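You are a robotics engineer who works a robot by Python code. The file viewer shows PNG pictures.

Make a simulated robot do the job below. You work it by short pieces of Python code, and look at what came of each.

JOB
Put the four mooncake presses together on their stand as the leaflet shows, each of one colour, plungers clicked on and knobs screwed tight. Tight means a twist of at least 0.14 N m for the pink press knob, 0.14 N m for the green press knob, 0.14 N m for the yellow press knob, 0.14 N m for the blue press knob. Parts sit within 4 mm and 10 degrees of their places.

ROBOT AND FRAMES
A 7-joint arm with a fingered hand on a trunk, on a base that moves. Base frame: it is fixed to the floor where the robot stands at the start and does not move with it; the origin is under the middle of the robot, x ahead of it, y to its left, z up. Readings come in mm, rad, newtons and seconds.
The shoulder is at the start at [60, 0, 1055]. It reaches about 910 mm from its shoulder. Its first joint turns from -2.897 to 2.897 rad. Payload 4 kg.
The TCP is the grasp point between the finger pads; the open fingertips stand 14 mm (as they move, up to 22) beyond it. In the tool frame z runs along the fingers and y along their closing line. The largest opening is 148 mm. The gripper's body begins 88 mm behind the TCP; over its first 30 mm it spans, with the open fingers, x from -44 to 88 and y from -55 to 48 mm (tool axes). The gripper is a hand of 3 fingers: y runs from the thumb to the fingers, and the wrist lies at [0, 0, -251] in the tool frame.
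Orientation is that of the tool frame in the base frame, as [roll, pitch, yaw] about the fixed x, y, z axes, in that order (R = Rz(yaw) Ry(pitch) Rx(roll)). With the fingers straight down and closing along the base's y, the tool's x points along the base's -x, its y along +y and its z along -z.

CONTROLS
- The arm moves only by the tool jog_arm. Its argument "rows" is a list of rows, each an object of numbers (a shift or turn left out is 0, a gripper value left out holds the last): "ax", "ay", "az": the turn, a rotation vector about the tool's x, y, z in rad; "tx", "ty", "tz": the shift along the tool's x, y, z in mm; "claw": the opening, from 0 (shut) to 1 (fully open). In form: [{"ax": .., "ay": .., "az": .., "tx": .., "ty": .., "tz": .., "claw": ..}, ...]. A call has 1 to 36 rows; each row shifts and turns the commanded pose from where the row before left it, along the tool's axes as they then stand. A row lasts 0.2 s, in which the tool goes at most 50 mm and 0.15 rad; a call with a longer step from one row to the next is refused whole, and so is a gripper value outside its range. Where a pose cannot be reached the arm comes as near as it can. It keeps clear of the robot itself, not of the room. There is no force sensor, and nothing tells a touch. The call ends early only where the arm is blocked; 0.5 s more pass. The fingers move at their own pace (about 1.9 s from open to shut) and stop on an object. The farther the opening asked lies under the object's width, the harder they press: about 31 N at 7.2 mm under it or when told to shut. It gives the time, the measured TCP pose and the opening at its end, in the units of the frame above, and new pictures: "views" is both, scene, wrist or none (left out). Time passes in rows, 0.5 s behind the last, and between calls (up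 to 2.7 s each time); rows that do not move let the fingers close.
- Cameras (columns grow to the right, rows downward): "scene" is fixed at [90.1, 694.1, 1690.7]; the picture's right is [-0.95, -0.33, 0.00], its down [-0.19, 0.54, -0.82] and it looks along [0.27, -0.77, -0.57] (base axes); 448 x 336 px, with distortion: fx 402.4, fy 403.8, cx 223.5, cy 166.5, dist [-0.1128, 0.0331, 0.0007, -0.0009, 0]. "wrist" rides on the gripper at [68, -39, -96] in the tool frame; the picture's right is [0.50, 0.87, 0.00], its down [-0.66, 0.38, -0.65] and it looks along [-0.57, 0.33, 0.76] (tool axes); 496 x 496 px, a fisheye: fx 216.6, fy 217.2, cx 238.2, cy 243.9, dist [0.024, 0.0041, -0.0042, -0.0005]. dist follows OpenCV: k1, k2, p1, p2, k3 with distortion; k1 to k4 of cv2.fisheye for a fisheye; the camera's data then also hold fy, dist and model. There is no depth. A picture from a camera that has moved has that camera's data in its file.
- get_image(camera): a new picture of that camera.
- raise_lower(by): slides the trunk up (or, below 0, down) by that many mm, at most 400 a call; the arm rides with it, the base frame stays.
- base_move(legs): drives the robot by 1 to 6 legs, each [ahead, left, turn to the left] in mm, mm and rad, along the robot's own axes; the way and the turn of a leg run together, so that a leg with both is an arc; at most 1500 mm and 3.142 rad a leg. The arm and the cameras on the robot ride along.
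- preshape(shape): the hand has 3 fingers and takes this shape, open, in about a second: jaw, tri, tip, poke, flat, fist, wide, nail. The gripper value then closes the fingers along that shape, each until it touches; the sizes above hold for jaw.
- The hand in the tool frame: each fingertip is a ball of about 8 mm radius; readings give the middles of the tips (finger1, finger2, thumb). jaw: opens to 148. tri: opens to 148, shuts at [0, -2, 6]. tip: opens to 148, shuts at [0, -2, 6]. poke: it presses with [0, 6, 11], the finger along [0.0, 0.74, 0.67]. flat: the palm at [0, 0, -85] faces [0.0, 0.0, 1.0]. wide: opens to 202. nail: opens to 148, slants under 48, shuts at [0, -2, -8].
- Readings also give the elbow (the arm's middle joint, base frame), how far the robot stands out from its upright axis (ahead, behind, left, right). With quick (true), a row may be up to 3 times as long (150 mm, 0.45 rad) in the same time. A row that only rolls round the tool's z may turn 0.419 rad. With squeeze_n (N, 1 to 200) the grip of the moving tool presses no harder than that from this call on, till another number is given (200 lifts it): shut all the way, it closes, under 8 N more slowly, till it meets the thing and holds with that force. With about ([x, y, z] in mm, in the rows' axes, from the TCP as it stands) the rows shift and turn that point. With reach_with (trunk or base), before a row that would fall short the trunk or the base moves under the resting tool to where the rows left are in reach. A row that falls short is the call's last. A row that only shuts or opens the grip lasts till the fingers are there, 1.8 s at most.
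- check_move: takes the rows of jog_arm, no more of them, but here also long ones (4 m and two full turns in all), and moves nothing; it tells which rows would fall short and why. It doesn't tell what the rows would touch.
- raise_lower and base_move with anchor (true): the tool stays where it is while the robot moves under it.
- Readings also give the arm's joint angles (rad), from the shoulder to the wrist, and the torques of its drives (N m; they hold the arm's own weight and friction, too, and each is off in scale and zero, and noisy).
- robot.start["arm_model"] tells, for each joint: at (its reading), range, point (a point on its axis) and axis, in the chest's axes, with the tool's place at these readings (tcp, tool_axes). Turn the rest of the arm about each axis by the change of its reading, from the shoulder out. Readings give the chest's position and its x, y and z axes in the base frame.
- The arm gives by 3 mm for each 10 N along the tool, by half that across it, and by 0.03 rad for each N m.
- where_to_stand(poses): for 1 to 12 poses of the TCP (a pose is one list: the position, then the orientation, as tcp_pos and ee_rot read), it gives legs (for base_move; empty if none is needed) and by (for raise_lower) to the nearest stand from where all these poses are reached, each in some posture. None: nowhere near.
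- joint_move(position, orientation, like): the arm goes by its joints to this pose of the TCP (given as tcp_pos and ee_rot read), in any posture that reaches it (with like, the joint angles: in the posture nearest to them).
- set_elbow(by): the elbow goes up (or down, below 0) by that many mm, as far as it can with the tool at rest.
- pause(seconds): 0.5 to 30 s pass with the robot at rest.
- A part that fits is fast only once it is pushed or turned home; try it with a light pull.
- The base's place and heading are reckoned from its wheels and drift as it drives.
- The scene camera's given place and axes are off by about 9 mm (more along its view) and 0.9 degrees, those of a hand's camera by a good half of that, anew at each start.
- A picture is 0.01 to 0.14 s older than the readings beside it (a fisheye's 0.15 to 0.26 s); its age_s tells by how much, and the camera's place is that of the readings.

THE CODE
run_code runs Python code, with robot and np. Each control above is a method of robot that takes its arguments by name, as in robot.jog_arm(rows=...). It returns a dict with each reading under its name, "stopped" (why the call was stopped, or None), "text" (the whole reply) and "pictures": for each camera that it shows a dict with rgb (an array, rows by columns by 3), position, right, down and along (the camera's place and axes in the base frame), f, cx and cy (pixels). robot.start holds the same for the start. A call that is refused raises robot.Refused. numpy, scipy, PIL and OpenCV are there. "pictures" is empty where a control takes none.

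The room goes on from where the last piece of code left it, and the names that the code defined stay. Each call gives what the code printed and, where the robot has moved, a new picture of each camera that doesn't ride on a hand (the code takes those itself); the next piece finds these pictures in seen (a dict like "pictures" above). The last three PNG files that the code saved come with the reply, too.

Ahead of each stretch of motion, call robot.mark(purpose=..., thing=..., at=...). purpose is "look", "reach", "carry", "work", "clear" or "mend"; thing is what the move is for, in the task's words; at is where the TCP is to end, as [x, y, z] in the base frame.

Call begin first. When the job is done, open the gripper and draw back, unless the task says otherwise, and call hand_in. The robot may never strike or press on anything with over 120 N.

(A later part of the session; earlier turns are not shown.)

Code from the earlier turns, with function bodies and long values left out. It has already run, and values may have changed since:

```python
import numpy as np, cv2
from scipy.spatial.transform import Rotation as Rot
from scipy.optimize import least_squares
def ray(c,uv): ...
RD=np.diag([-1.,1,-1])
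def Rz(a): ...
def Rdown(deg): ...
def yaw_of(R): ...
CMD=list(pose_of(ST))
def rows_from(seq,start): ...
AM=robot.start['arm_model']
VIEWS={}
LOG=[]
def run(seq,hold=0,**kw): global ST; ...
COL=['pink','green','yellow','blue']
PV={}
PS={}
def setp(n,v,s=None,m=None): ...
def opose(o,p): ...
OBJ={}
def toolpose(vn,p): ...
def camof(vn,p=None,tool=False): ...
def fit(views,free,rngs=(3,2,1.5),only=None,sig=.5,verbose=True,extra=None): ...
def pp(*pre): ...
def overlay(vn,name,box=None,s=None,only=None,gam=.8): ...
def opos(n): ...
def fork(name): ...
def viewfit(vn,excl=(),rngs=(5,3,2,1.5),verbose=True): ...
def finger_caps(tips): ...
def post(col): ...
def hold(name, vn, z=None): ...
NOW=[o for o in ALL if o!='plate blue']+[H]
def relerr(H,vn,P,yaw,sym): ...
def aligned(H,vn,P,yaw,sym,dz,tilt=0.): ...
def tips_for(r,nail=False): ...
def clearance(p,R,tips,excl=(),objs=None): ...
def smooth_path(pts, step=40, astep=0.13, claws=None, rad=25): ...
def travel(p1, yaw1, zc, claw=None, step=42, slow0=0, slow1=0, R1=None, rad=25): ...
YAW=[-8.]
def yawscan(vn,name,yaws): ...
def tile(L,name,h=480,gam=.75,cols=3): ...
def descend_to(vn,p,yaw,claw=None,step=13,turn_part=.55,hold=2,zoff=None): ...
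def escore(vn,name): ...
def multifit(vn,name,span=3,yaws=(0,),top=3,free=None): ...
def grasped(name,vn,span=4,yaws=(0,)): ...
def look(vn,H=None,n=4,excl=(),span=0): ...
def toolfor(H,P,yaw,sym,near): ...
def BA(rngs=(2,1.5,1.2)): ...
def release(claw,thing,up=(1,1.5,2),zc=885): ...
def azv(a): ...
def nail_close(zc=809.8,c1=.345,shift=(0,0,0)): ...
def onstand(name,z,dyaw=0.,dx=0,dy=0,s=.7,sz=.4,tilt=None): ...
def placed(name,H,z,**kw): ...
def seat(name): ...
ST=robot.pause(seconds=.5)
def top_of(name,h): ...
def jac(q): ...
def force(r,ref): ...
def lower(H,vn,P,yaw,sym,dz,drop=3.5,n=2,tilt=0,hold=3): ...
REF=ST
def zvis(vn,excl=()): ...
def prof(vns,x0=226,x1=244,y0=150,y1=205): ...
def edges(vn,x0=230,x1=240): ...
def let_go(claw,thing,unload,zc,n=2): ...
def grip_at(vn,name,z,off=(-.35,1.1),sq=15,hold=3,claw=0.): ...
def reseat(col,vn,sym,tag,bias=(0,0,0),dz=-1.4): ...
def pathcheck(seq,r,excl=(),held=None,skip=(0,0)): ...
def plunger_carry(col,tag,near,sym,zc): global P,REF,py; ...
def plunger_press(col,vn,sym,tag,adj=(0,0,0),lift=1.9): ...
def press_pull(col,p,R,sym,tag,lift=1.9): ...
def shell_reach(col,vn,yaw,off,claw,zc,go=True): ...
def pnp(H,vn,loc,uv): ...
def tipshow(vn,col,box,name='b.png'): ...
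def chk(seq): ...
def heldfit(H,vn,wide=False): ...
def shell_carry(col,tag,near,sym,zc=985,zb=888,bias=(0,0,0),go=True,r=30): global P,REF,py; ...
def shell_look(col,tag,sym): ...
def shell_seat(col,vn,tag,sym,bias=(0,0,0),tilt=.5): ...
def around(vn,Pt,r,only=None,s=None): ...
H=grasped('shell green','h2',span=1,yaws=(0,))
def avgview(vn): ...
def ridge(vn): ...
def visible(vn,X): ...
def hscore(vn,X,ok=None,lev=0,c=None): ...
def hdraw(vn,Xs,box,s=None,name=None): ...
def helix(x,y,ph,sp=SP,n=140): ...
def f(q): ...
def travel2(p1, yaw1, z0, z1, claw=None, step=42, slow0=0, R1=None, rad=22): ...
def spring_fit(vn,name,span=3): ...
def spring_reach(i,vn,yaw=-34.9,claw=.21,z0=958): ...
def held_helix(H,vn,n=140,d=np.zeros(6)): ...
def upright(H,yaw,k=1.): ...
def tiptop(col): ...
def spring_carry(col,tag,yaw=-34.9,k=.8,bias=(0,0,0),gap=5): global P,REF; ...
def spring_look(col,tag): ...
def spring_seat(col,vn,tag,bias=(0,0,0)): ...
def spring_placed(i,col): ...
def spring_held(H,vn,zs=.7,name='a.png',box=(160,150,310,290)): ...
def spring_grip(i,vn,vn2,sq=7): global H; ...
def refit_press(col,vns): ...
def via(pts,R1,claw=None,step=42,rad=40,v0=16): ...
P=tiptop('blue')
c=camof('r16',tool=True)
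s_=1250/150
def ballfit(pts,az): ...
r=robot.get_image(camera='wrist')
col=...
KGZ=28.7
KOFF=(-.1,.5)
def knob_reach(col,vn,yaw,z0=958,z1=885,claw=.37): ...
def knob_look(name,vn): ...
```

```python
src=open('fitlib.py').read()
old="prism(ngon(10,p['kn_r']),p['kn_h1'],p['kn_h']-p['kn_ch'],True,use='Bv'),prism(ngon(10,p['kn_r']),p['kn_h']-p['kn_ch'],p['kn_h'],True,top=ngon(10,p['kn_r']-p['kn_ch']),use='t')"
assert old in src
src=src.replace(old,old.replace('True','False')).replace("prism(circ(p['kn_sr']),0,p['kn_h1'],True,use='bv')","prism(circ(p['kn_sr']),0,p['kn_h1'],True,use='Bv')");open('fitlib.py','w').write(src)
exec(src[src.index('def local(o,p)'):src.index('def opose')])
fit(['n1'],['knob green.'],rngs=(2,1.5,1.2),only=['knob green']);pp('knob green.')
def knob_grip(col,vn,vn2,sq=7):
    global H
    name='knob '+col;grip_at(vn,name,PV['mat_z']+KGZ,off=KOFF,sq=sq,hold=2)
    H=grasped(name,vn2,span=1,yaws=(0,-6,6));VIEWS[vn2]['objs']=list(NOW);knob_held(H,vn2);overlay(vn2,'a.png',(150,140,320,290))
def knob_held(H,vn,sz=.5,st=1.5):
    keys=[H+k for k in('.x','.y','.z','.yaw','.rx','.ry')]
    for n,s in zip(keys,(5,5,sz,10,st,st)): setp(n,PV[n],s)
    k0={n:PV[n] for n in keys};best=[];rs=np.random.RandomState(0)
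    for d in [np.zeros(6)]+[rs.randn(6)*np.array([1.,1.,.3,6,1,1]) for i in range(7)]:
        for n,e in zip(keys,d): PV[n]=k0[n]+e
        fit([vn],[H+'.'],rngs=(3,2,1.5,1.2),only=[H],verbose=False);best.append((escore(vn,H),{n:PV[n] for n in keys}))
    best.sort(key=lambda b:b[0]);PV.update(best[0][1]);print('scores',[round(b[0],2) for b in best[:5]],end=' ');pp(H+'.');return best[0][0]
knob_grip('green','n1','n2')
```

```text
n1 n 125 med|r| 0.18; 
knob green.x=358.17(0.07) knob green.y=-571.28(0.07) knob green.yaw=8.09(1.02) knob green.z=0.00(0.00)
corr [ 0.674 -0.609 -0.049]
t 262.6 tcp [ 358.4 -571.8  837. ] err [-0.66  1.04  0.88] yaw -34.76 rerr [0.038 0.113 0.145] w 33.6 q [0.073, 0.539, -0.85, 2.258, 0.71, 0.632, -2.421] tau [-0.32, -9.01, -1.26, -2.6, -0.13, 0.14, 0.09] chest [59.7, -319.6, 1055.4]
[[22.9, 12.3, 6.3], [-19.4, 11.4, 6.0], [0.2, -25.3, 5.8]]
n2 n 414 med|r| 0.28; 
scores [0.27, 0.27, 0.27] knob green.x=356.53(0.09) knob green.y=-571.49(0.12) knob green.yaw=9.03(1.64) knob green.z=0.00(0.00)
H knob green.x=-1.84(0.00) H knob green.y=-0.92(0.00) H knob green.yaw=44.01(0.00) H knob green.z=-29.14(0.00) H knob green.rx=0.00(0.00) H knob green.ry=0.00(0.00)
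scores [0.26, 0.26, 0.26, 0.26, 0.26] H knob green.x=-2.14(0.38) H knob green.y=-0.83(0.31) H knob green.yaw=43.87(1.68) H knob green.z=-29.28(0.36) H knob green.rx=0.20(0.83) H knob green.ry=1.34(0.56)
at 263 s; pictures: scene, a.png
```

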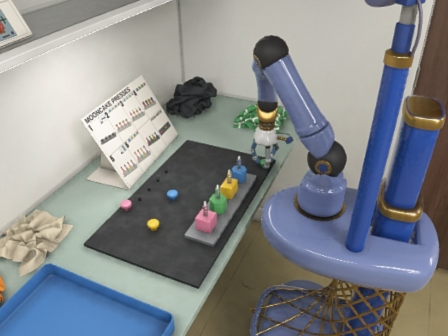

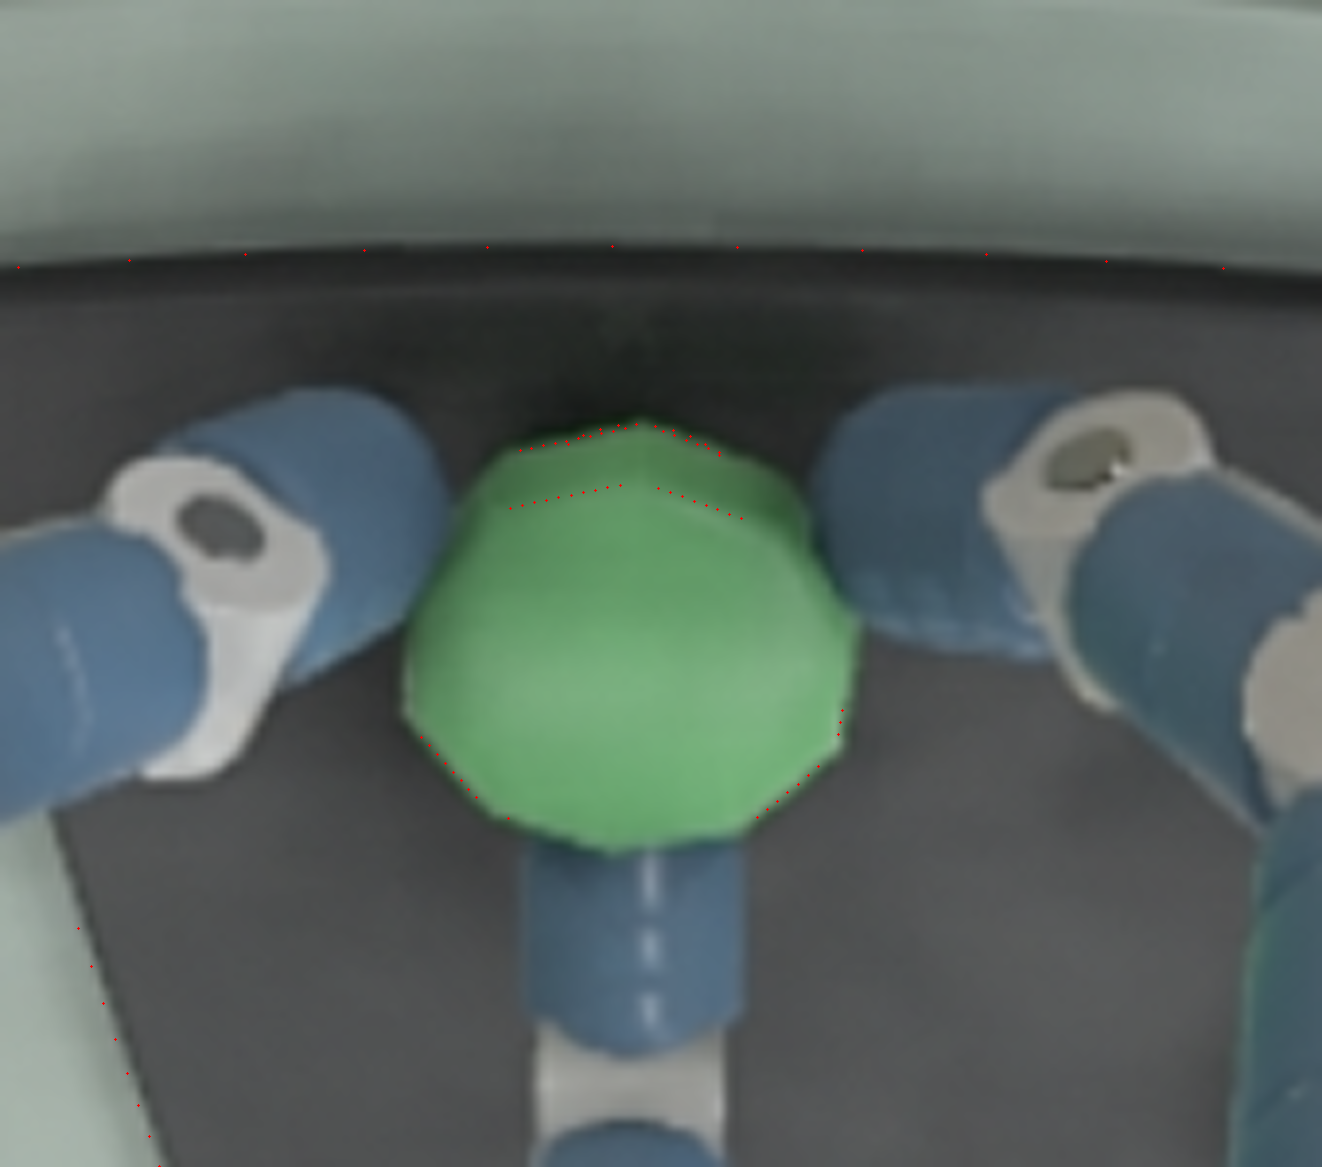

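```python
src=open('fitlib.py').read()
old="e=np.array(t)+(np.array(t)-j)*(.12+.2*(1-nail))";assert old in src
src=src.replace(old,"e=np.array(t)+(np.array(t)-j)*(.12+.2*(1-nail)) if nail>.25 else np.array(t)+u*3.3+[0,0,4.7]");open('fitlib.py','w').write(src)
exec(src[src.index('def finger_caps'):src.index('KN=[43')])
knob_held(H,'n2')
def knob_carry(col,tag,yaw,mids=(),z0=None,gap=5,bias=(0,0,0),go=True):
    global P,REF
    P=tiptop(col);R1,t=upright(H,yaw,0.);p=P+[0,0,gap]-t-bias;p0=CMD[0]
    pts=[[p0[0],p0[1],z0 or p0[2]+45]]+list(mids)+[p+[0,0,16],p]
    dense,s=smooth_path([(p0,None)]+[(np.array(q,float),None) for q in pts],rad=16);L=s[-1]
    y0=yaw_of(CMD[1]);y0+=360*round((YAW[0]-y0)/360);dy=yaw-y0
    u=np.linspace(0,L,600);f=np.clip((u-18)/(L-30),0,1);vmax=np.minimum(42,np.minimum(10+.5*u,10+.5*(L-u)))
    T=np.r_[0,np.cumsum(np.maximum(np.diff(u)/vmax[1:],np.abs(np.diff(f)*np.radians(dy))/.14))];n=int(np.ceil(T[-1]));seq=[]
    E0=Rot.from_matrix(CMD[1]@Rdown(y0).T).as_rotvec()
    for tt in np.linspace(0,T[-1],n+1)[1:]:
        uu=np.interp(tt,T,u);ff=np.interp(uu,u,f);seq.append((np.array([np.interp(uu,s,dense[:,k]) for k in range(3)]),Rot.from_rotvec(E0*(1-ff)).as_matrix()@Rdown(y0+dy*ff),None))
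    c=pathcheck(seq,24,[],held=(19,-29),skip=(2,1));ck=robot.check_move(rows=rows_from(seq,CMD)[:36])['text']
    if c<6 or not ck.startswith('every') or not go: print(ck);return
    robot.mark(purpose='carry',thing=col+' knob',at=list(p-[0,0,gap+4]));YAW[0]=yaw
    REF=run(seq,hold=3);print(ST["joints allow a turn about the tool's z of"]);return knob_view(col,tag)
def knob_view(col,tag,name='b.png',draw=True):
    look(tag,n=3);knob_held(H,tag);e=relerr(H,tag,P,0,1e-6)
    if draw: overlay(tag,name,(150,110,320,290))
    return e
e=knob_carry('green','n3',62,mids=[[490,-450,965]],z0=890)
```

```text
scores [0.29, 0.31, 0.31, 0.31, 0.32] H knob green.x=-2.22(0.34) H knob green.y=-0.91(0.27) H knob green.yaw=43.54(1.17) H knob green.z=-29.17(0.32) H knob green.rx=-0.04(0.67) H knob green.ry=1.27(0.48)
min clearance (16.8, 'held-plunger green', 14) of 16
t 266.5 tcp [ 434.3 -257.6  956.8] err [-0.809 -0.608 -0.729] yaw 61.80 rerr [-0.249 -0.101 -0.201] w 35.1 q [-0.784, 0.054, -0.592, 2.236, 0.033, 0.86, -2.482] tau [0.05, -6.17, 1.07, -4.7, -0.07, 0.07, 0.09] chest [59.7, -319.6, 1055.2]
[6.283, -0.524]
n3 n 750 med|r| 0.29; 
scores [0.36, 0.37, 0.37, 0.37, 0.38] H knob green.x=-2.53(0.35) H knob green.y=-1.87(0.27) H knob green.yaw=40.38(1.24) H knob green.z=-29.06(0.34) H knob green.rx=-2.22(0.59) H knob green.ry=2.21(0.50)
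part-target [-0.061 -0.916  3.916] yaw err 0.00 tilt [-3.265 -0.922]
at 267 s; pictures: scene, b.png
```

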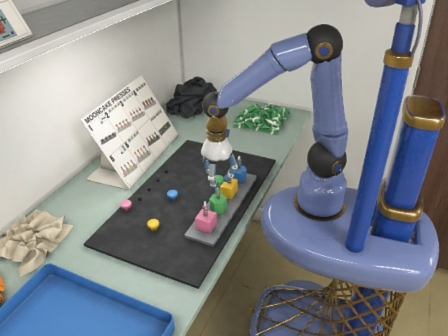

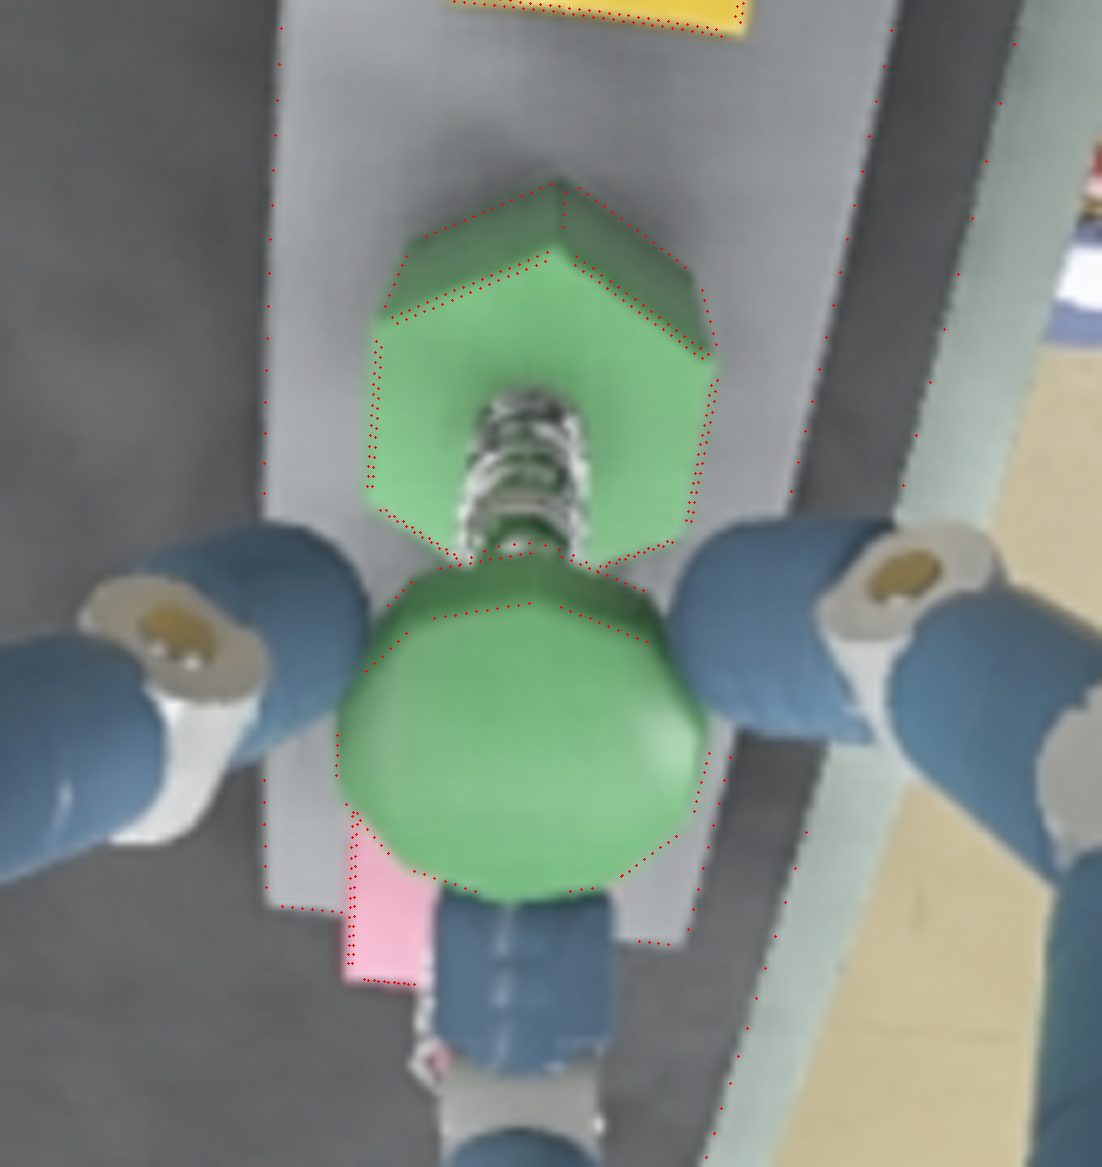

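```python
def cmp(vns,box=(190,180,275,260),name='a.png',h=690,ov=False):
    L=[overlay(vn,None,box,s=h/(box[2]-box[0]),only=[H] if ov else [],gam=1) for vn in vns]
    for im in L:
        for y in range(0,im.shape[0],80): cv2.line(im,(0,y),(12,y),(255,0,0),1);cv2.line(im,(im.shape[1]//2-5,y),(im.shape[1]//2+5,y),(255,0,0),1)
    tile(L,name,h=h,cols=2,gam=.8)
cmp(['n2','n3']);print(VIEWS['n2']['tips'],VIEWS['n3']['tips'])
```

```text
[[ 22.9  12.3   6.3]
 [-19.4  11.4   6. ]
 [  0.2 -25.3   5.8]] [[ 22.1  12.3   4.8]
 [-19.4  11.4   6. ]
 [ -0.7 -25.6   4.8]]
at 267 s; pictures: a.png
```

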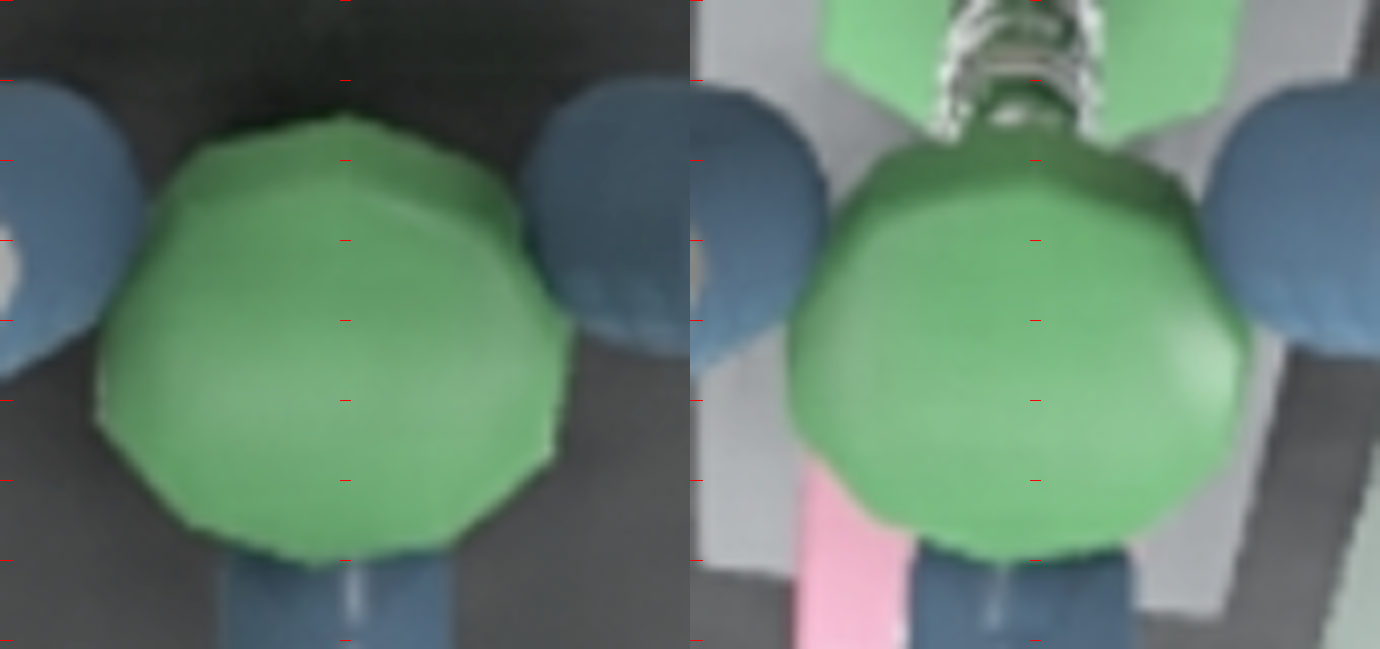

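```python
src=open('fitlib.py').read()
src=src.replace("prism(circ(p['kn_sr']),0,p['kn_h1'],True,use='Bv')","prism(circ(p['kn_sr']),0,p['kn_h1'],True,use='v')");open('fitlib.py','w').write(src)
exec(src[src.index('def local(o,p)'):src.index('def opose')])
def knob_held(H,vn,sz=.25,st=.4):
    keys=[H+k for k in('.x','.y','.z','.yaw','.rx','.ry')];PV[H+'.rx']=PV[H+'.ry']=0.
    for n,s in zip(keys,(5,5,sz,10,st,st)): setp(n,PV[n],s)
    k0={n:PV[n] for n in keys};best=[];rs=np.random.RandomState(0)
    for d in [np.zeros(6)]+[rs.randn(6)*np.array([1.,1.,.1,8,.1,.1]) for i in range(7)]:
        for n,e in zip(keys,d): PV[n]=k0[n]+e
        fit([vn],[H+'.'],rngs=(3,2,1.5,1.2),only=[H],verbose=False);best.append((escore(vn,H),{n:PV[n] for n in keys}))
    best.sort(key=lambda b:b[0]);PV.update(best[0][1]);print('scores',[round(b[0],2) for b in best[:3]],end=' ');pp(H+'.');return best[0][0]
knob_held(H,'n2');knob_held(H,'n3')
r=lower(H,'n3',P,0,1e-6,-3.,drop=1.5,n=2);print(force(r,REF))
e=knob_view('green','n4')
```

```text
scores [0.27, 0.28, 0.28] H knob green.x=-1.96(0.20) H knob green.y=-0.95(0.16) H knob green.yaw=43.00(1.03) H knob green.z=-29.18(0.20) H knob green.rx=-0.14(0.35) H knob green.ry=0.37(0.32)
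scores [0.39, 0.4, 0.41] H knob green.x=-1.70(0.21) H knob green.y=-1.06(0.18) H knob green.yaw=41.37(1.27) H knob green.z=-29.34(0.21) H knob green.rx=-0.29(0.37) H knob green.ry=0.58(0.32)
part-target [-0.389  0.192  3.63 ] yaw err -0.00 tilt [-0.919  0.006]
t 267.8 tcp [ 434.7 -257.2  950.6] err [-0.798 -0.016 -0.299] yaw 61.80 rerr [-0.147 -0.155 -0.201] w 35.1 q [-0.778, 0.068, -0.59, 2.244, 0.045, 0.84, -2.492] tau [-0.18, -5.96, 1.07, -4.76, -0.12, 0.16, 0.07] chest [59.7, -319.6, 1055.2]
[ 0.257  0.067 -0.24 ]
n4 n 755 med|r| 0.35; 
scores [0.45, 0.45, 0.46] H knob green.x=-1.59(0.21) H knob green.y=-1.10(0.18) H knob green.yaw=42.37(1.37) H knob green.z=-29.51(0.22) H knob green.rx=-0.21(0.38) H knob green.ry=0.52(0.32)
part-target [-0.356  0.413 -3.172] yaw err -0.00 tilt [-0.824  0.008]
at 268 s; pictures: scene, b.png
```

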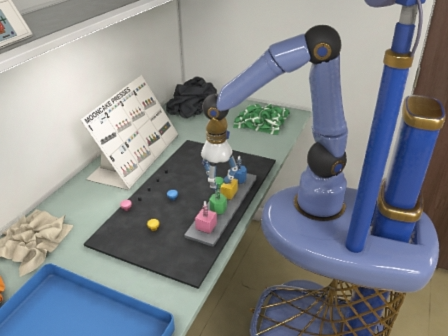

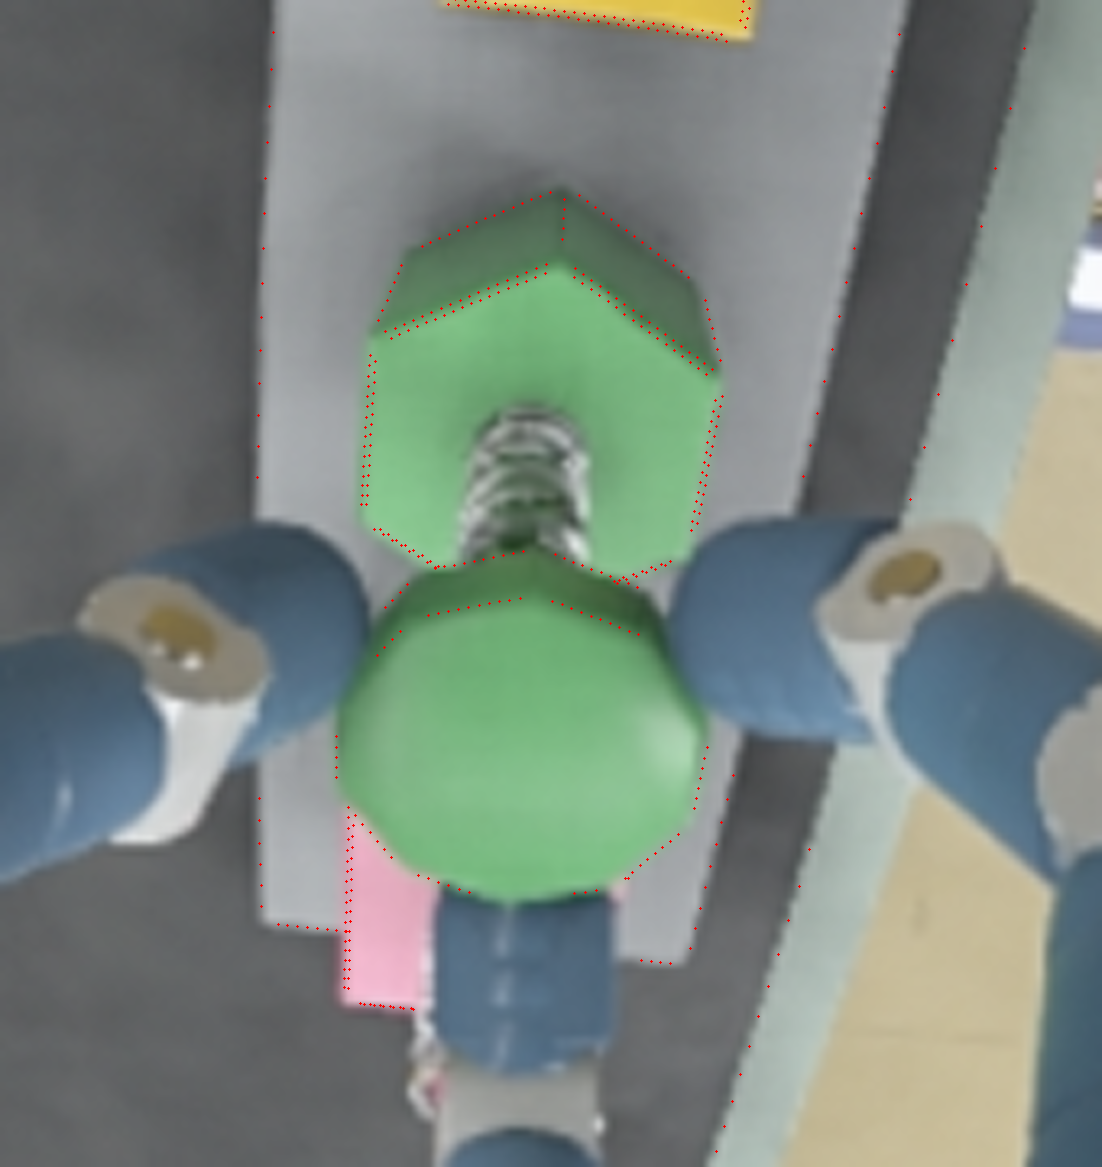

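```python
PV[H+'.z']=-29.25
p,R=aligned(H,'n4',P,0,1e-6,-6.)
for k in range(4):
    r=run([(p-[0,0,2.5*k],R,None)],hold=1);F=force(r,REF);print(F)
    if F[2]>2.5: break
e=knob_view('green','n5')
```

```text
part-target [-0.356  0.414 -2.914] yaw err -0.00 tilt [-0.824  0.008]
t 268.6 tcp [ 433.1 -256.9  946.1] err [-2.755  0.699 -1.714] yaw 61.80 rerr [-0.249 -0.101 -0.201] w 35.1 q [-0.775, 0.075, -0.59, 2.25, 0.052, 0.829, -2.501] tau [0.1, -5.87, 1.01, -4.55, -0.16, 0.1, 0.1] chest [59.8, -319.5, 1055.2]
[0.021 0.375 0.598]
t 269.4 tcp [ 434.9 -257.6  945.6] err [-0.955 -0.001  0.286] yaw 61.80 rerr [-0.147 -0.155 -0.201] w 36.1 q [-0.775, 0.079, -0.59, 2.25, 0.054, 0.826, -2.503] tau [-0.14, -5.41, 1.13, -4.28, -0.04, -0.05, 0.08] chest [59.6, -319.6, 1055.2]
[-0.477 -0.308  2.668]
n5 n 777 med|r| 0.35; 
scores [0.4, 0.41, 0.41] H knob green.x=-1.49(0.21) H knob green.y=-0.91(0.17) H knob green.yaw=43.83(1.32) H knob green.z=-29.28(0.22) H knob green.rx=-0.16(0.37) H knob green.ry=0.29(0.32)
part-target [ 0.227 -0.047 -6.846] yaw err -0.00 tilt [-0.577  0.017]
at 269 s; pictures: scene, b.png
```

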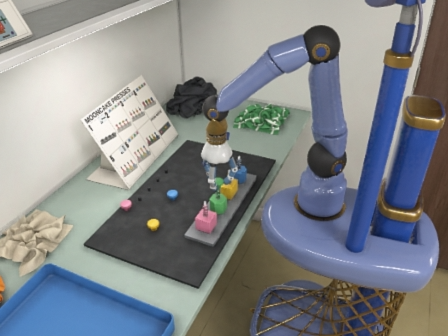

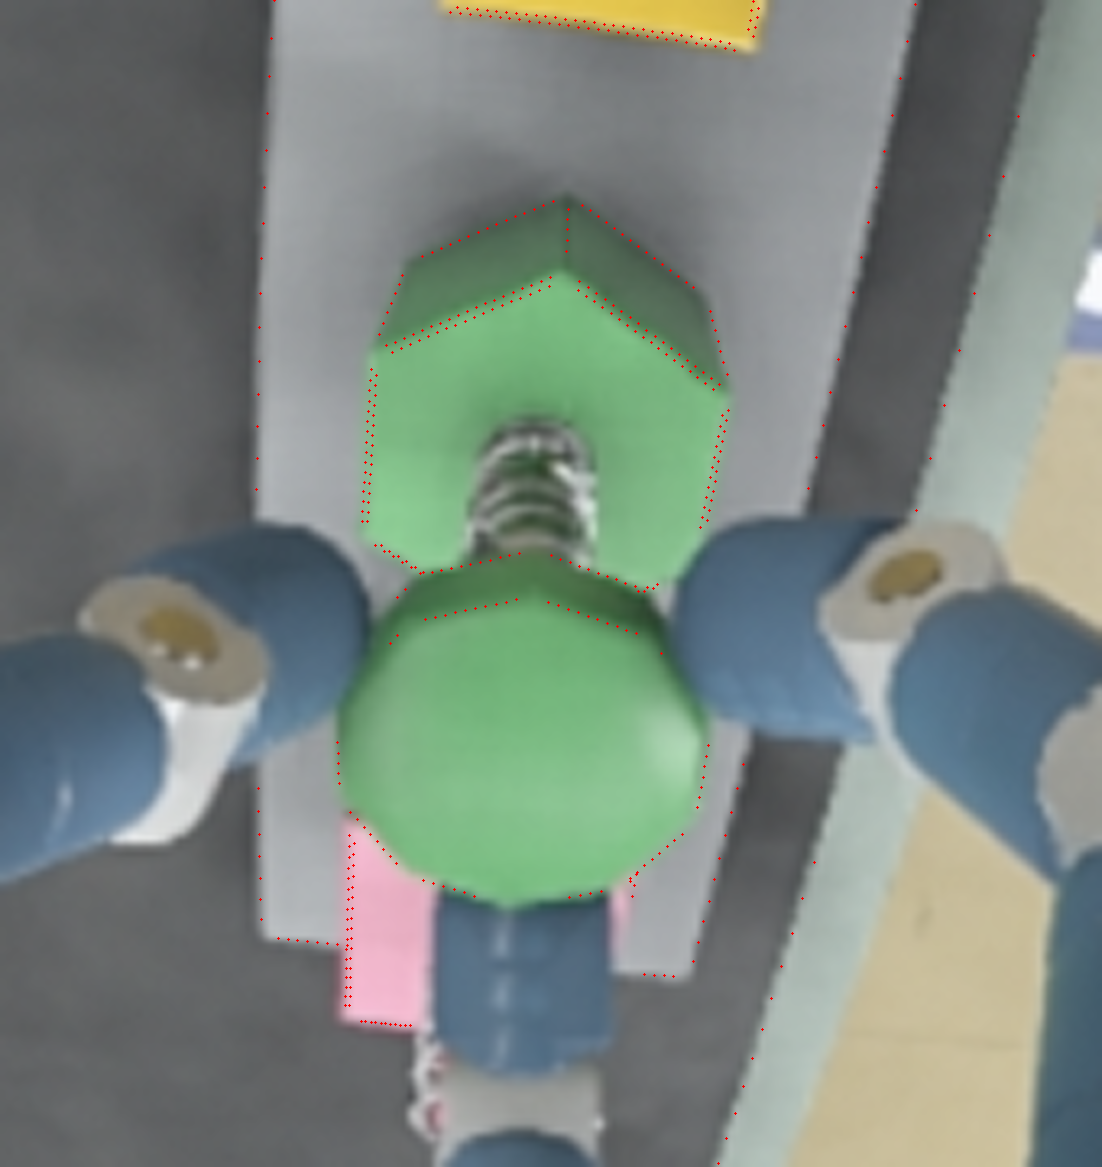

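```python
def turn_seq(off,deg,dz,astep=8.4,shift=(0,0)):
    # turn the tool about the upright line through the point off (tool frame, z up) and sink by dz
    p0,R0=CMD;o=(R0@RD)@np.array([off[0],off[1],0.]);C=p0+o;n=max(1,int(np.ceil(abs(deg)/astep)));seq=[]
    for k in range(1,n+1):
        Q=Rz(np.radians(deg*k/n));seq.append((C+np.array([shift[0],shift[1],0])*min(1,k/3)-Q@o-[0,0,dz*k/n],Q@R0,None))
    YAW[0]+=deg;return seq
def kz(tag):
    e=knob_view(col,tag);tp,TR=toolpose(tag,PV);R,t=opose(OBJ[H],PV);Rw=TR@RD@R
    print('KNOB dz %.2f  cmd-vis z %.2f  tool yaw %.1f knob yaw in tool %.1f'%(e[0][2],CMD[0][2]-tp[2],YAW[0],PV[H+'.yaw']),'F',force(ST,REF),'tau7',ST['joint torques'][6]);return e[0]
col='green'
robot.mark(purpose='work',thing='green knob',at=list(CMD[0]-[0,0,5]))
r=run(turn_seq((-1.55,-.95),-110,1.0),hold=2);e=kz('n6')
```

```text
t 272.7 tcp [ 435.6 -257.2  946.1] err [-2.109  2.729  1.786] yaw -47.76 rerr [-0.351 -0.039  0.238] w 35.5 q [-0.958, 0.101, -0.791, 2.243, 0.089, 0.829, -0.63] tau [-0.19, -4.91, 1.16, -3.71, 0.08, 0.05, 0.1] chest [59.5, -319.7, 1055.0]
n6 n 1004 med|r| 0.32; 
scores [0.31, 0.32, 0.32] H knob green.x=-1.15(0.21) H knob green.y=-0.84(0.16) H knob green.yaw=43.31(1.13) H knob green.z=-29.33(0.21) H knob green.rx=-0.07(0.35) H knob green.ry=0.21(0.33)
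part-target [ 0.366  1.121 -8.131] yaw err -0.00 tilt [-0.38  -0.032]
KNOB dz -8.13  cmd-vis z -0.25  tool yaw -48.0 knob yaw in tool 43.3 F [-0.109 -0.608  4.527] tau7 0.1
at 273 s; pictures: scene, b.png
```

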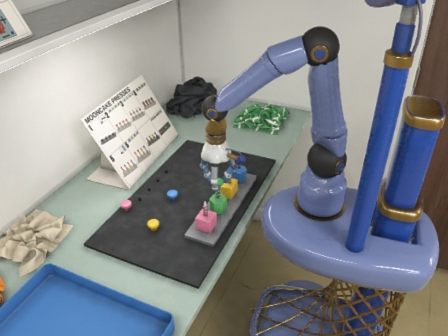

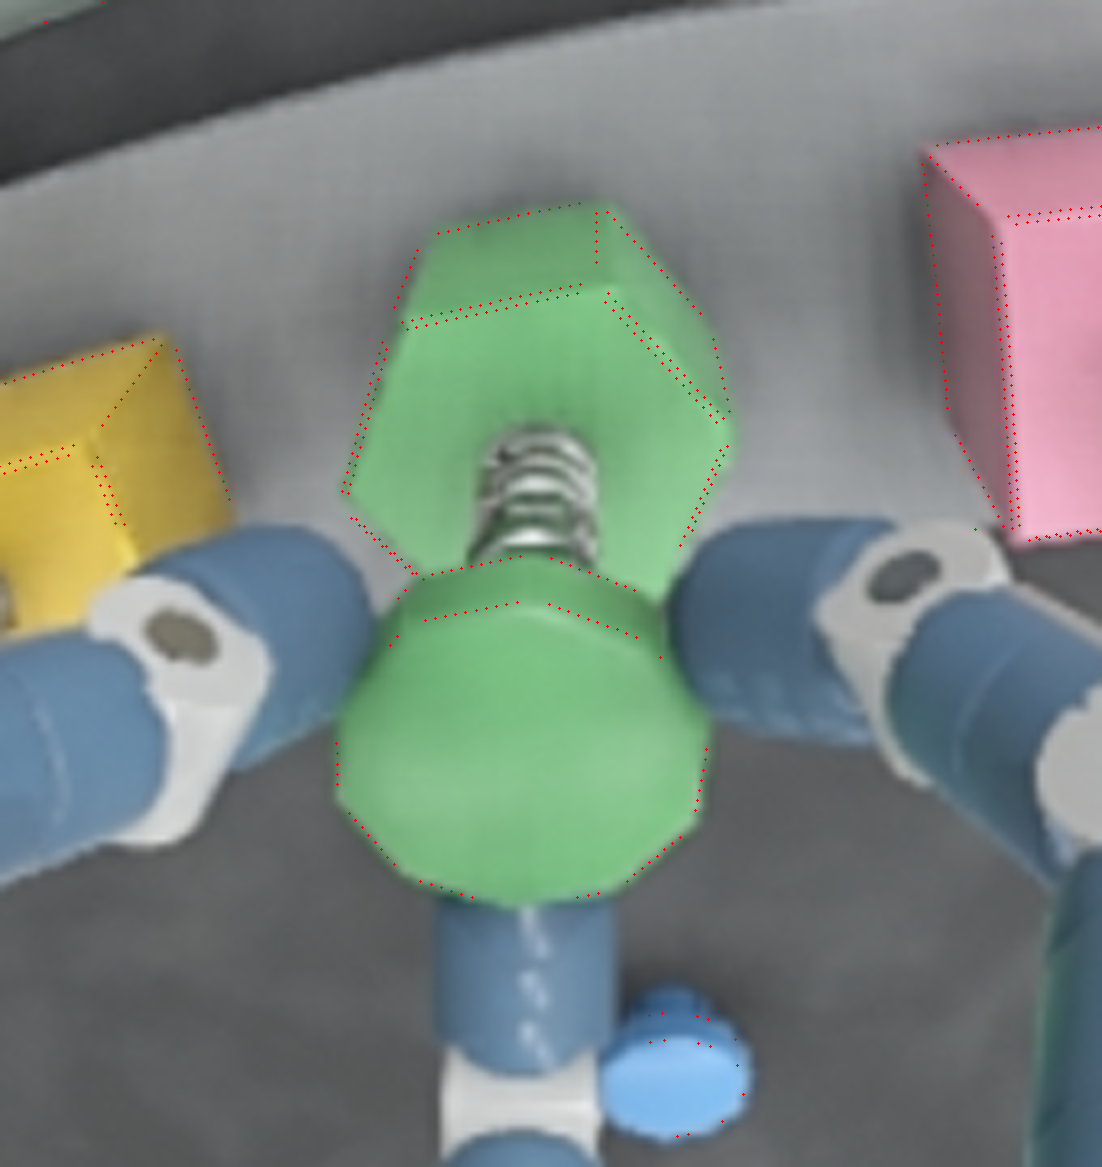

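```python
r=run(turn_seq((-1.3,-.85),-108,.7,shift=(-.1,-.6)),hold=2);e=kz('n7')
if ST['joint torques'][6]<.17 and force(ST,REF)[2]<9:
    r=run(turn_seq((-1.2,-.8),-92,.6,shift=-.5*e[:2]),hold=2);e=kz('n8')
print(ST["joints allow a turn about the tool's z of"])
```

```text
t 275.8 tcp [ 433.5 -260.1  944.4] err [-1.766  1.337  0.786] yaw -155.88 rerr [-0.24  -0.107  0.122] w 35.8 q [-1.145, 0.119, -0.997, 2.253, 0.133, 0.829, 1.208] tau [-0.15, -3.4, 0.53, -3.2, -0.05, -0.2, 0.14] chest [59.4, -319.6, 1055.0]
n7 n 904 med|r| 0.25; 
scores [0.38, 0.38, 0.38] H knob green.x=-0.78(0.22) H knob green.y=-0.66(0.17) H knob green.yaw=44.76(1.29) H knob green.z=-29.25(0.21) H knob green.rx=-0.15(0.35) H knob green.ry=0.25(0.33)
part-target [-0.361 -0.325 -8.439] yaw err -0.00 tilt [ 0.135 -0.431]
KNOB dz -8.44  cmd-vis z -0.55  tool yaw -156.0 knob yaw in tool 44.8 F [-1.387  0.264  9.118] tau7 0.14
[2.793, -4.189]
at 276 s; pictures: scene, b.png
```

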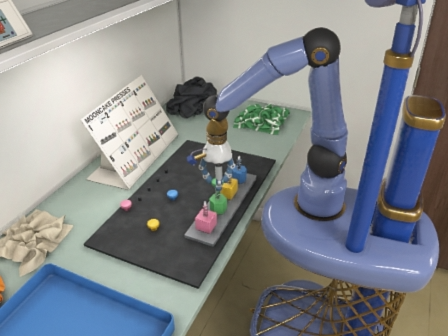

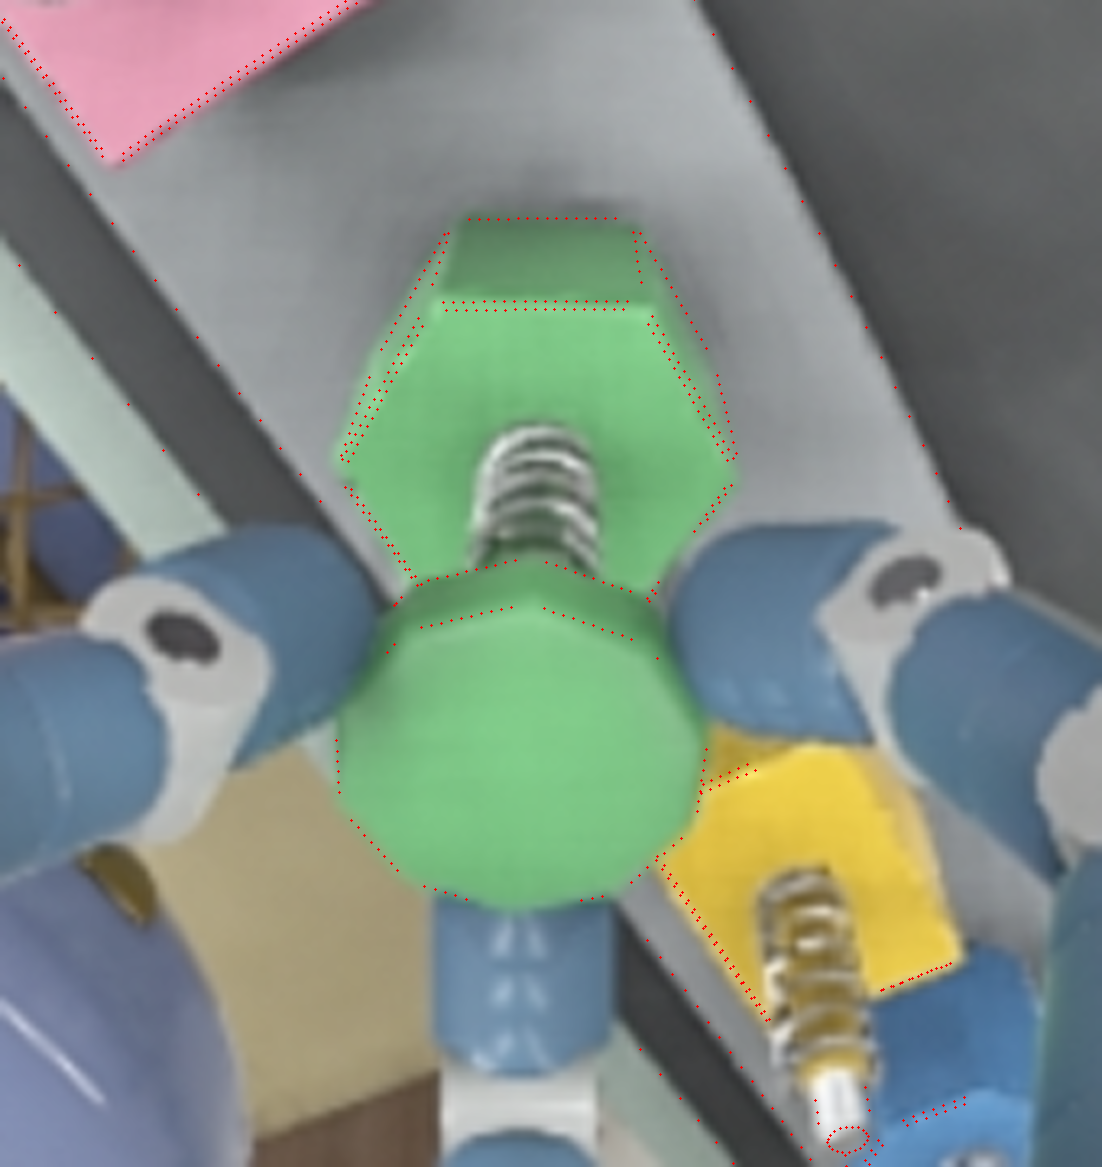

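```python
def frames(q):
    T=np.eye(4);out=[]
    for i in range(7):
        ax=np.array(AM['axis'][i],float);ax/=np.linalg.norm(ax);pt=np.array(AM['point'][i],float)
        a,p=T[:3,:3]@ax,T[:3,:3]@pt+T[:3,3]
        R=Rot.from_rotvec(ax*(q[i]-AM['at'][i])).as_matrix();A=np.eye(4);A[:3,:3]=R;A[:3,3]=pt-R@pt;T=T@A;out.append((a,p/1000,T[:3,:3].copy()))
    return out
def greg(q):
    Fm=frames(q);Y=np.zeros((7,28));g=np.array([0,0,9.81])
    for j in range(7):
        a,p,_=Fm[j]
        for i in range(j,7):
            _,o,R=Fm[i];Y[j,4*i]=a@np.cross(o-p,g)
            for k in range(3): Y[j,4*i+1+k]=a@np.cross(R[:,k],g)*.1
    return Y
Lg=[l for l in LOG if 'joint torques' in l];Ys=np.array([greg(l['joint angles']) for l in Lg]);Ts=np.array([l['joint torques'] for l in Lg]);sg=np.array([.2,.3,.2,.25,.06,.07,.025]);print(len(Lg))
def gres(x): return np.r_[(((Ys@x[:28])*x[28:35]+x[35:]-Ts)/sg).ravel(),x[:28]/5,(x[28:35]-1)/.06]
s=least_squares(gres,np.r_[np.ones(28)*.3,np.ones(7),np.zeros(7)],loss='cauchy',f_scale=1.5);GX=s.x;print(GX[28:].round(3))
res=Ts-((Ys@GX[:28])*GX[28:35]+GX[35:]);print('mad',1.48*np.median(np.abs(res),0))
def wrench(r):
    q=r['joint angles'];d=(np.array(r['joint torques'])-GX[35:])/GX[28:35]-greg(q)@GX[:28];J=jac(q);w=1/sg
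    A=np.c_[-J[:3].T,-J[5]];return np.linalg.lstsq(A*w[:,None],d*w,rcond=None)[0]
for l in Lg[-16:]: print(l['t'],l['tcp_pos'],wrench(l).round(2))
print('tau7 free',np.mean(Ts[:,6]),np.std(Ts[:,6]))
```

```text
143
[ 1.     0.987  0.982  1.041  1.01   0.985  1.     0.003  1.406  1.313  1.142 -0.124  1.087  0.099]
mad [0.217 0.462 0.167 0.28  0.047 0.063 0.027]
244.7 [425.9, -348.3, 968.8] [ 0.29  0.34 -1.31  0.03]
247.5 [700.8, -417.7, 839.0] [ 0.05 -0.08 -0.36 -0.  ]
249.4 [701.0, -419.1, 841.6] [0.08 0.02 0.15 0.  ]
252.5 [417.1, -437.3, 963.5] [ 0.1  -0.25 -0.5   0.  ]
254.2 [418.0, -441.4, 954.4] [ 0.06 -0.05 -0.64  0.02]
255.2 [419.7, -440.5, 941.1] [-0.36  0.14  0.92 -0.02]
256.8 [419.6, -440.4, 907.5] [ 0.27 -0.34  2.5   0.01]
258.2 [418.4, -441.4, 905.3] [ 0.12 -0.04 -0.62  0.01]
260.5 [357.1, -571.5, 836.7] [ 0.03  0.33  1.77 -0.01]
262.6 [358.4, -571.8, 837.0] [-0.13 -0.24  0.64 -0.01]
266.5 [434.3, -257.6, 956.8] [-0.01 -0.18 -0.45 -0.  ]
267.8 [434.7, -257.2, 950.6] [ 0.25 -0.13 -0.47 -0.03]
268.6 [433.1, -256.9, 946.1] [-0.03  0.18  0.33  0.  ]
269.4 [434.9, -257.6, 945.6] [-0.55 -0.54  2.45 -0.02]
272.7 [435.6, -257.2, 946.1] [-0.25 -0.95  3.38  0.01]
275.8 [433.5, -260.1, 944.4] [-1.24 -0.09  6.82  0.04]
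tau7 free 0.09699300699300697 0.024976491465436613
at 276 s; pictures: none, as the robot has not moved
```

```python
def kz(tag,draw=True):
    e=knob_view(col,tag,draw=draw);tp,TR=toolpose(tag,PV);u=azv(YAW[0]+30)
    print('KNOB dz %.2f (coaxial %.2f) cmd z %.2f cmd-vis z %.2f tool yaw %.1f knob yaw in tool %.1f'%(e[0][2],e[0][2]+1.55*e[0]@u,CMD[0][2],CMD[0][2]-tp[2],YAW[0],PV[H+'.yaw']),'W',wrench(ST).round(2));return e[0]
r=run(turn_seq((-1.,-.7),-100,0.),hold=2);e=kz('n8')
print(ST["joints allow a turn about the tool's z of"])
```

```text
t 278.7 tcp [ 434.6 -258.7  945.6] err [-0.373  0.89   1.986] yaw 104.03 rerr [-0.133  0.061  0.026] w 36.0 q [-1.471, 0.288, -1.407, 2.253, 0.374, 0.874, 2.721] tau [0.5, -3.02, -0.52, -3.72, -0.23, -0.09, 0.12] chest [59.5, -319.6, 1054.9]
n8 n 850 med|r| 0.38; 
scores [0.39, 0.39, 0.4] H knob green.x=-0.99(0.22) H knob green.y=-0.49(0.16) H knob green.yaw=44.87(1.25) H knob green.z=-29.13(0.21) H knob green.rx=-0.06(0.36) H knob green.ry=0.21(0.33)
part-target [-0.05   0.11  -8.463] yaw err -0.00 tilt [-0.338 -0.097]
KNOB dz -8.46 (coaxial -8.29) cmd z 943.61 cmd-vis z -0.41 tool yaw -256.0 knob yaw in tool 44.9 W [-0.62  0.89  3.88  0.02]
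[1.047, -5.934]
at 279 s; pictures: scene, b.png
```

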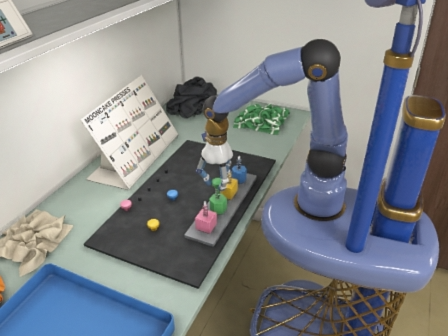

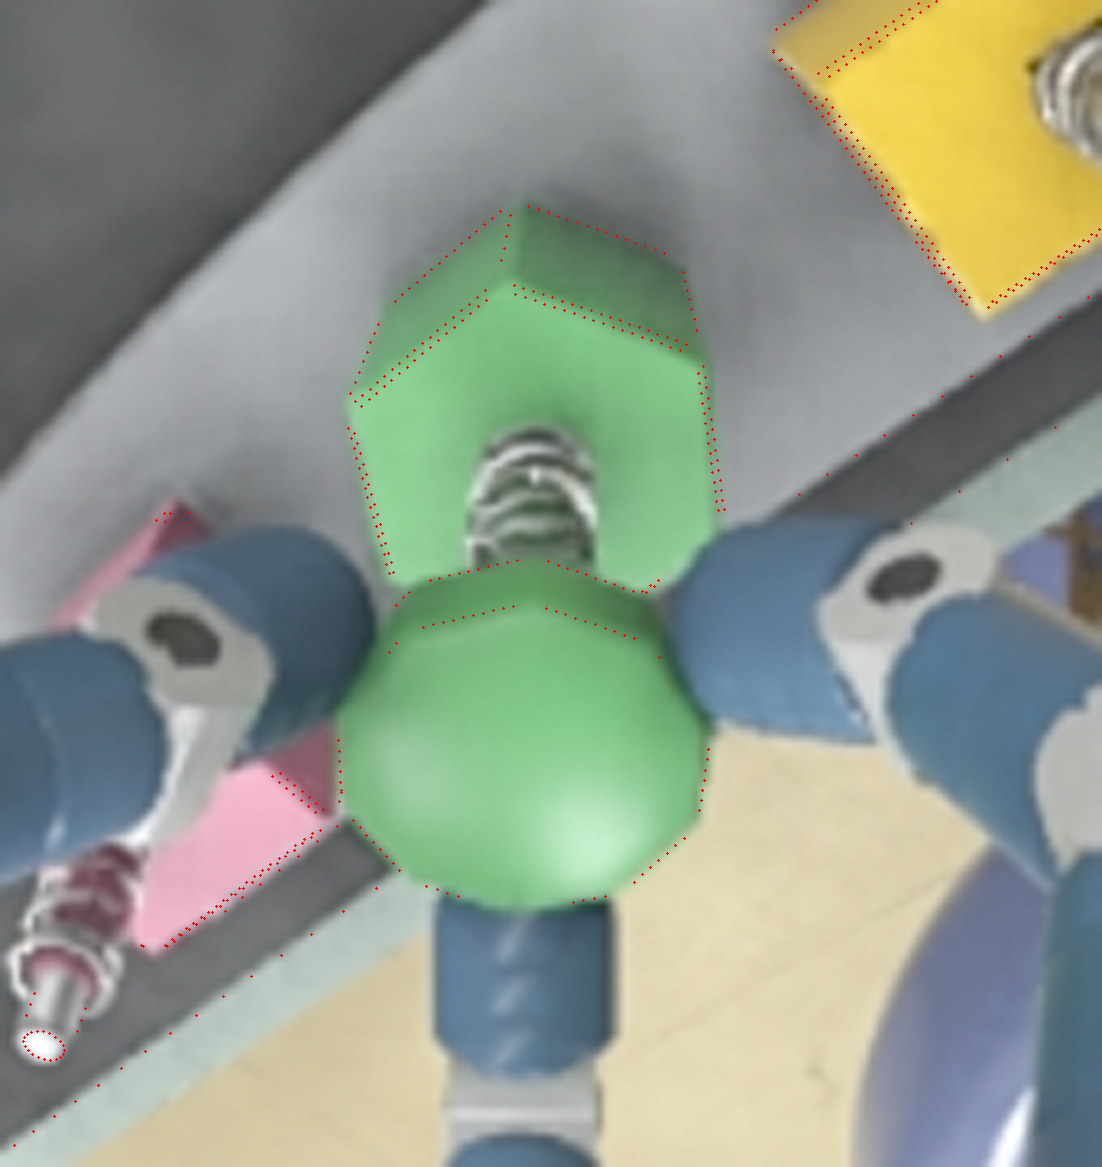

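```python
def rolls(deg,step=23.9):
    p0,R0=CMD;n=int(np.ceil(abs(deg)/step+.8)) if abs(deg)>2*step else max(1,int(np.ceil(abs(deg)/step)))
    w=np.ones(n)
    if n>2: w[0]=w[-1]=.6
    a=np.cumsum(w)/w.sum()*deg;YAW[0]+=deg
    return [(p0,R0@Rz(np.radians(-x)),None) for x in a]
def knob_on(tag,dz0,draw=True,sl=.4):
    # fit the knob with its axis held near the rod's
    look(tag,n=3);tp,TR=toolpose(tag,PV);A=TR@RD;q=A.T@(P+[0,0,dz0]-tp);keys=[H+k for k in('.x','.y','.z','.yaw','.rx','.ry')];best=[]
    def lat(p): return ((A@np.array([p[H+'.x'],p[H+'.y'],p[H+'.z']])+tp-P)[:2])/sl
    for y in (0,9,18,27):
        for dzz in (-1,0,1):
            for n,v,s in zip(keys,(q[0],q[1],q[2]+dzz,y,0,0),(5,5,3,10,.4,.4)): setp(n,v,s)
            fit([tag],[H+'.'],rngs=(3,2,1.5,1.2),only=[H],verbose=False,extra=[lat]);best.append((escore(tag,H),{n:PV[n] for n in keys}))
    best.sort(key=lambda b:b[0]);PV.update(best[0][1]);t=np.array([PV[k] for k in keys[:3]]);e=A@t+tp-P
    print('KNOB score %.2f'%best[0][0],'in tool',t.round(2),'vs tip',e.round(2),'world yaw %.1f'%((PV[H+'.yaw']+yaw_of(TR))%36),'tool yaw %.1f'%YAW[0],'cmd-vis',(CMD[0]-tp).round(2),'W',wrench(ST).round(2))
    if draw: overlay(tag,'b.png',(150,110,320,290))
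    return e,t
def wind_back(to,off,lift,claw=.33):
    p0,R=CMD[0].copy(),CMD[1];seq=[(p0,R,claw)];d=to-YAW[0]
    Q=Rz(np.radians(7));p1=p0+(R@RD)@[off[0],off[1],0]+[0,0,lift];seq.append((p1,Q@R,None));YAW[0]+=7
    keep=list(CMD);CMD[0],CMD[1]=p1,Q@R;seq+=rolls(d-7);CMD[0],CMD[1]=keep
    return run(seq,hold=2)
r=wind_back(72,(-.9,-.6),.5);e,t=knob_on('n9',-8.4)
```

```text
t 283.5 tcp [ 434.7 -258.   941.5] err [-1.073  2.318 -2.614] yaw 72.00 rerr [-0.083 -0.069 -0.002] w 50.1 q [-0.761, 0.086, -0.586, 2.253, 0.065, 0.817, -2.7] tau [-0.15, -6.12, 0.74, -4.3, -0.15, 0.05, 0.14] chest [59.6, -319.7, 1054.8]
n9 n 798 med|r| 0.26; 
KNOB score 0.38 in tool [ -0.42   0.02 -26.43] vs tip [-0.33  0.12 -8.11] world yaw 4.9 tool yaw 72.0 cmd-vis [ 1.07 -1.51  2.44] W [-0.14  0.19  0.66  0.04]
at 284 s; pictures: scene, b.png
```

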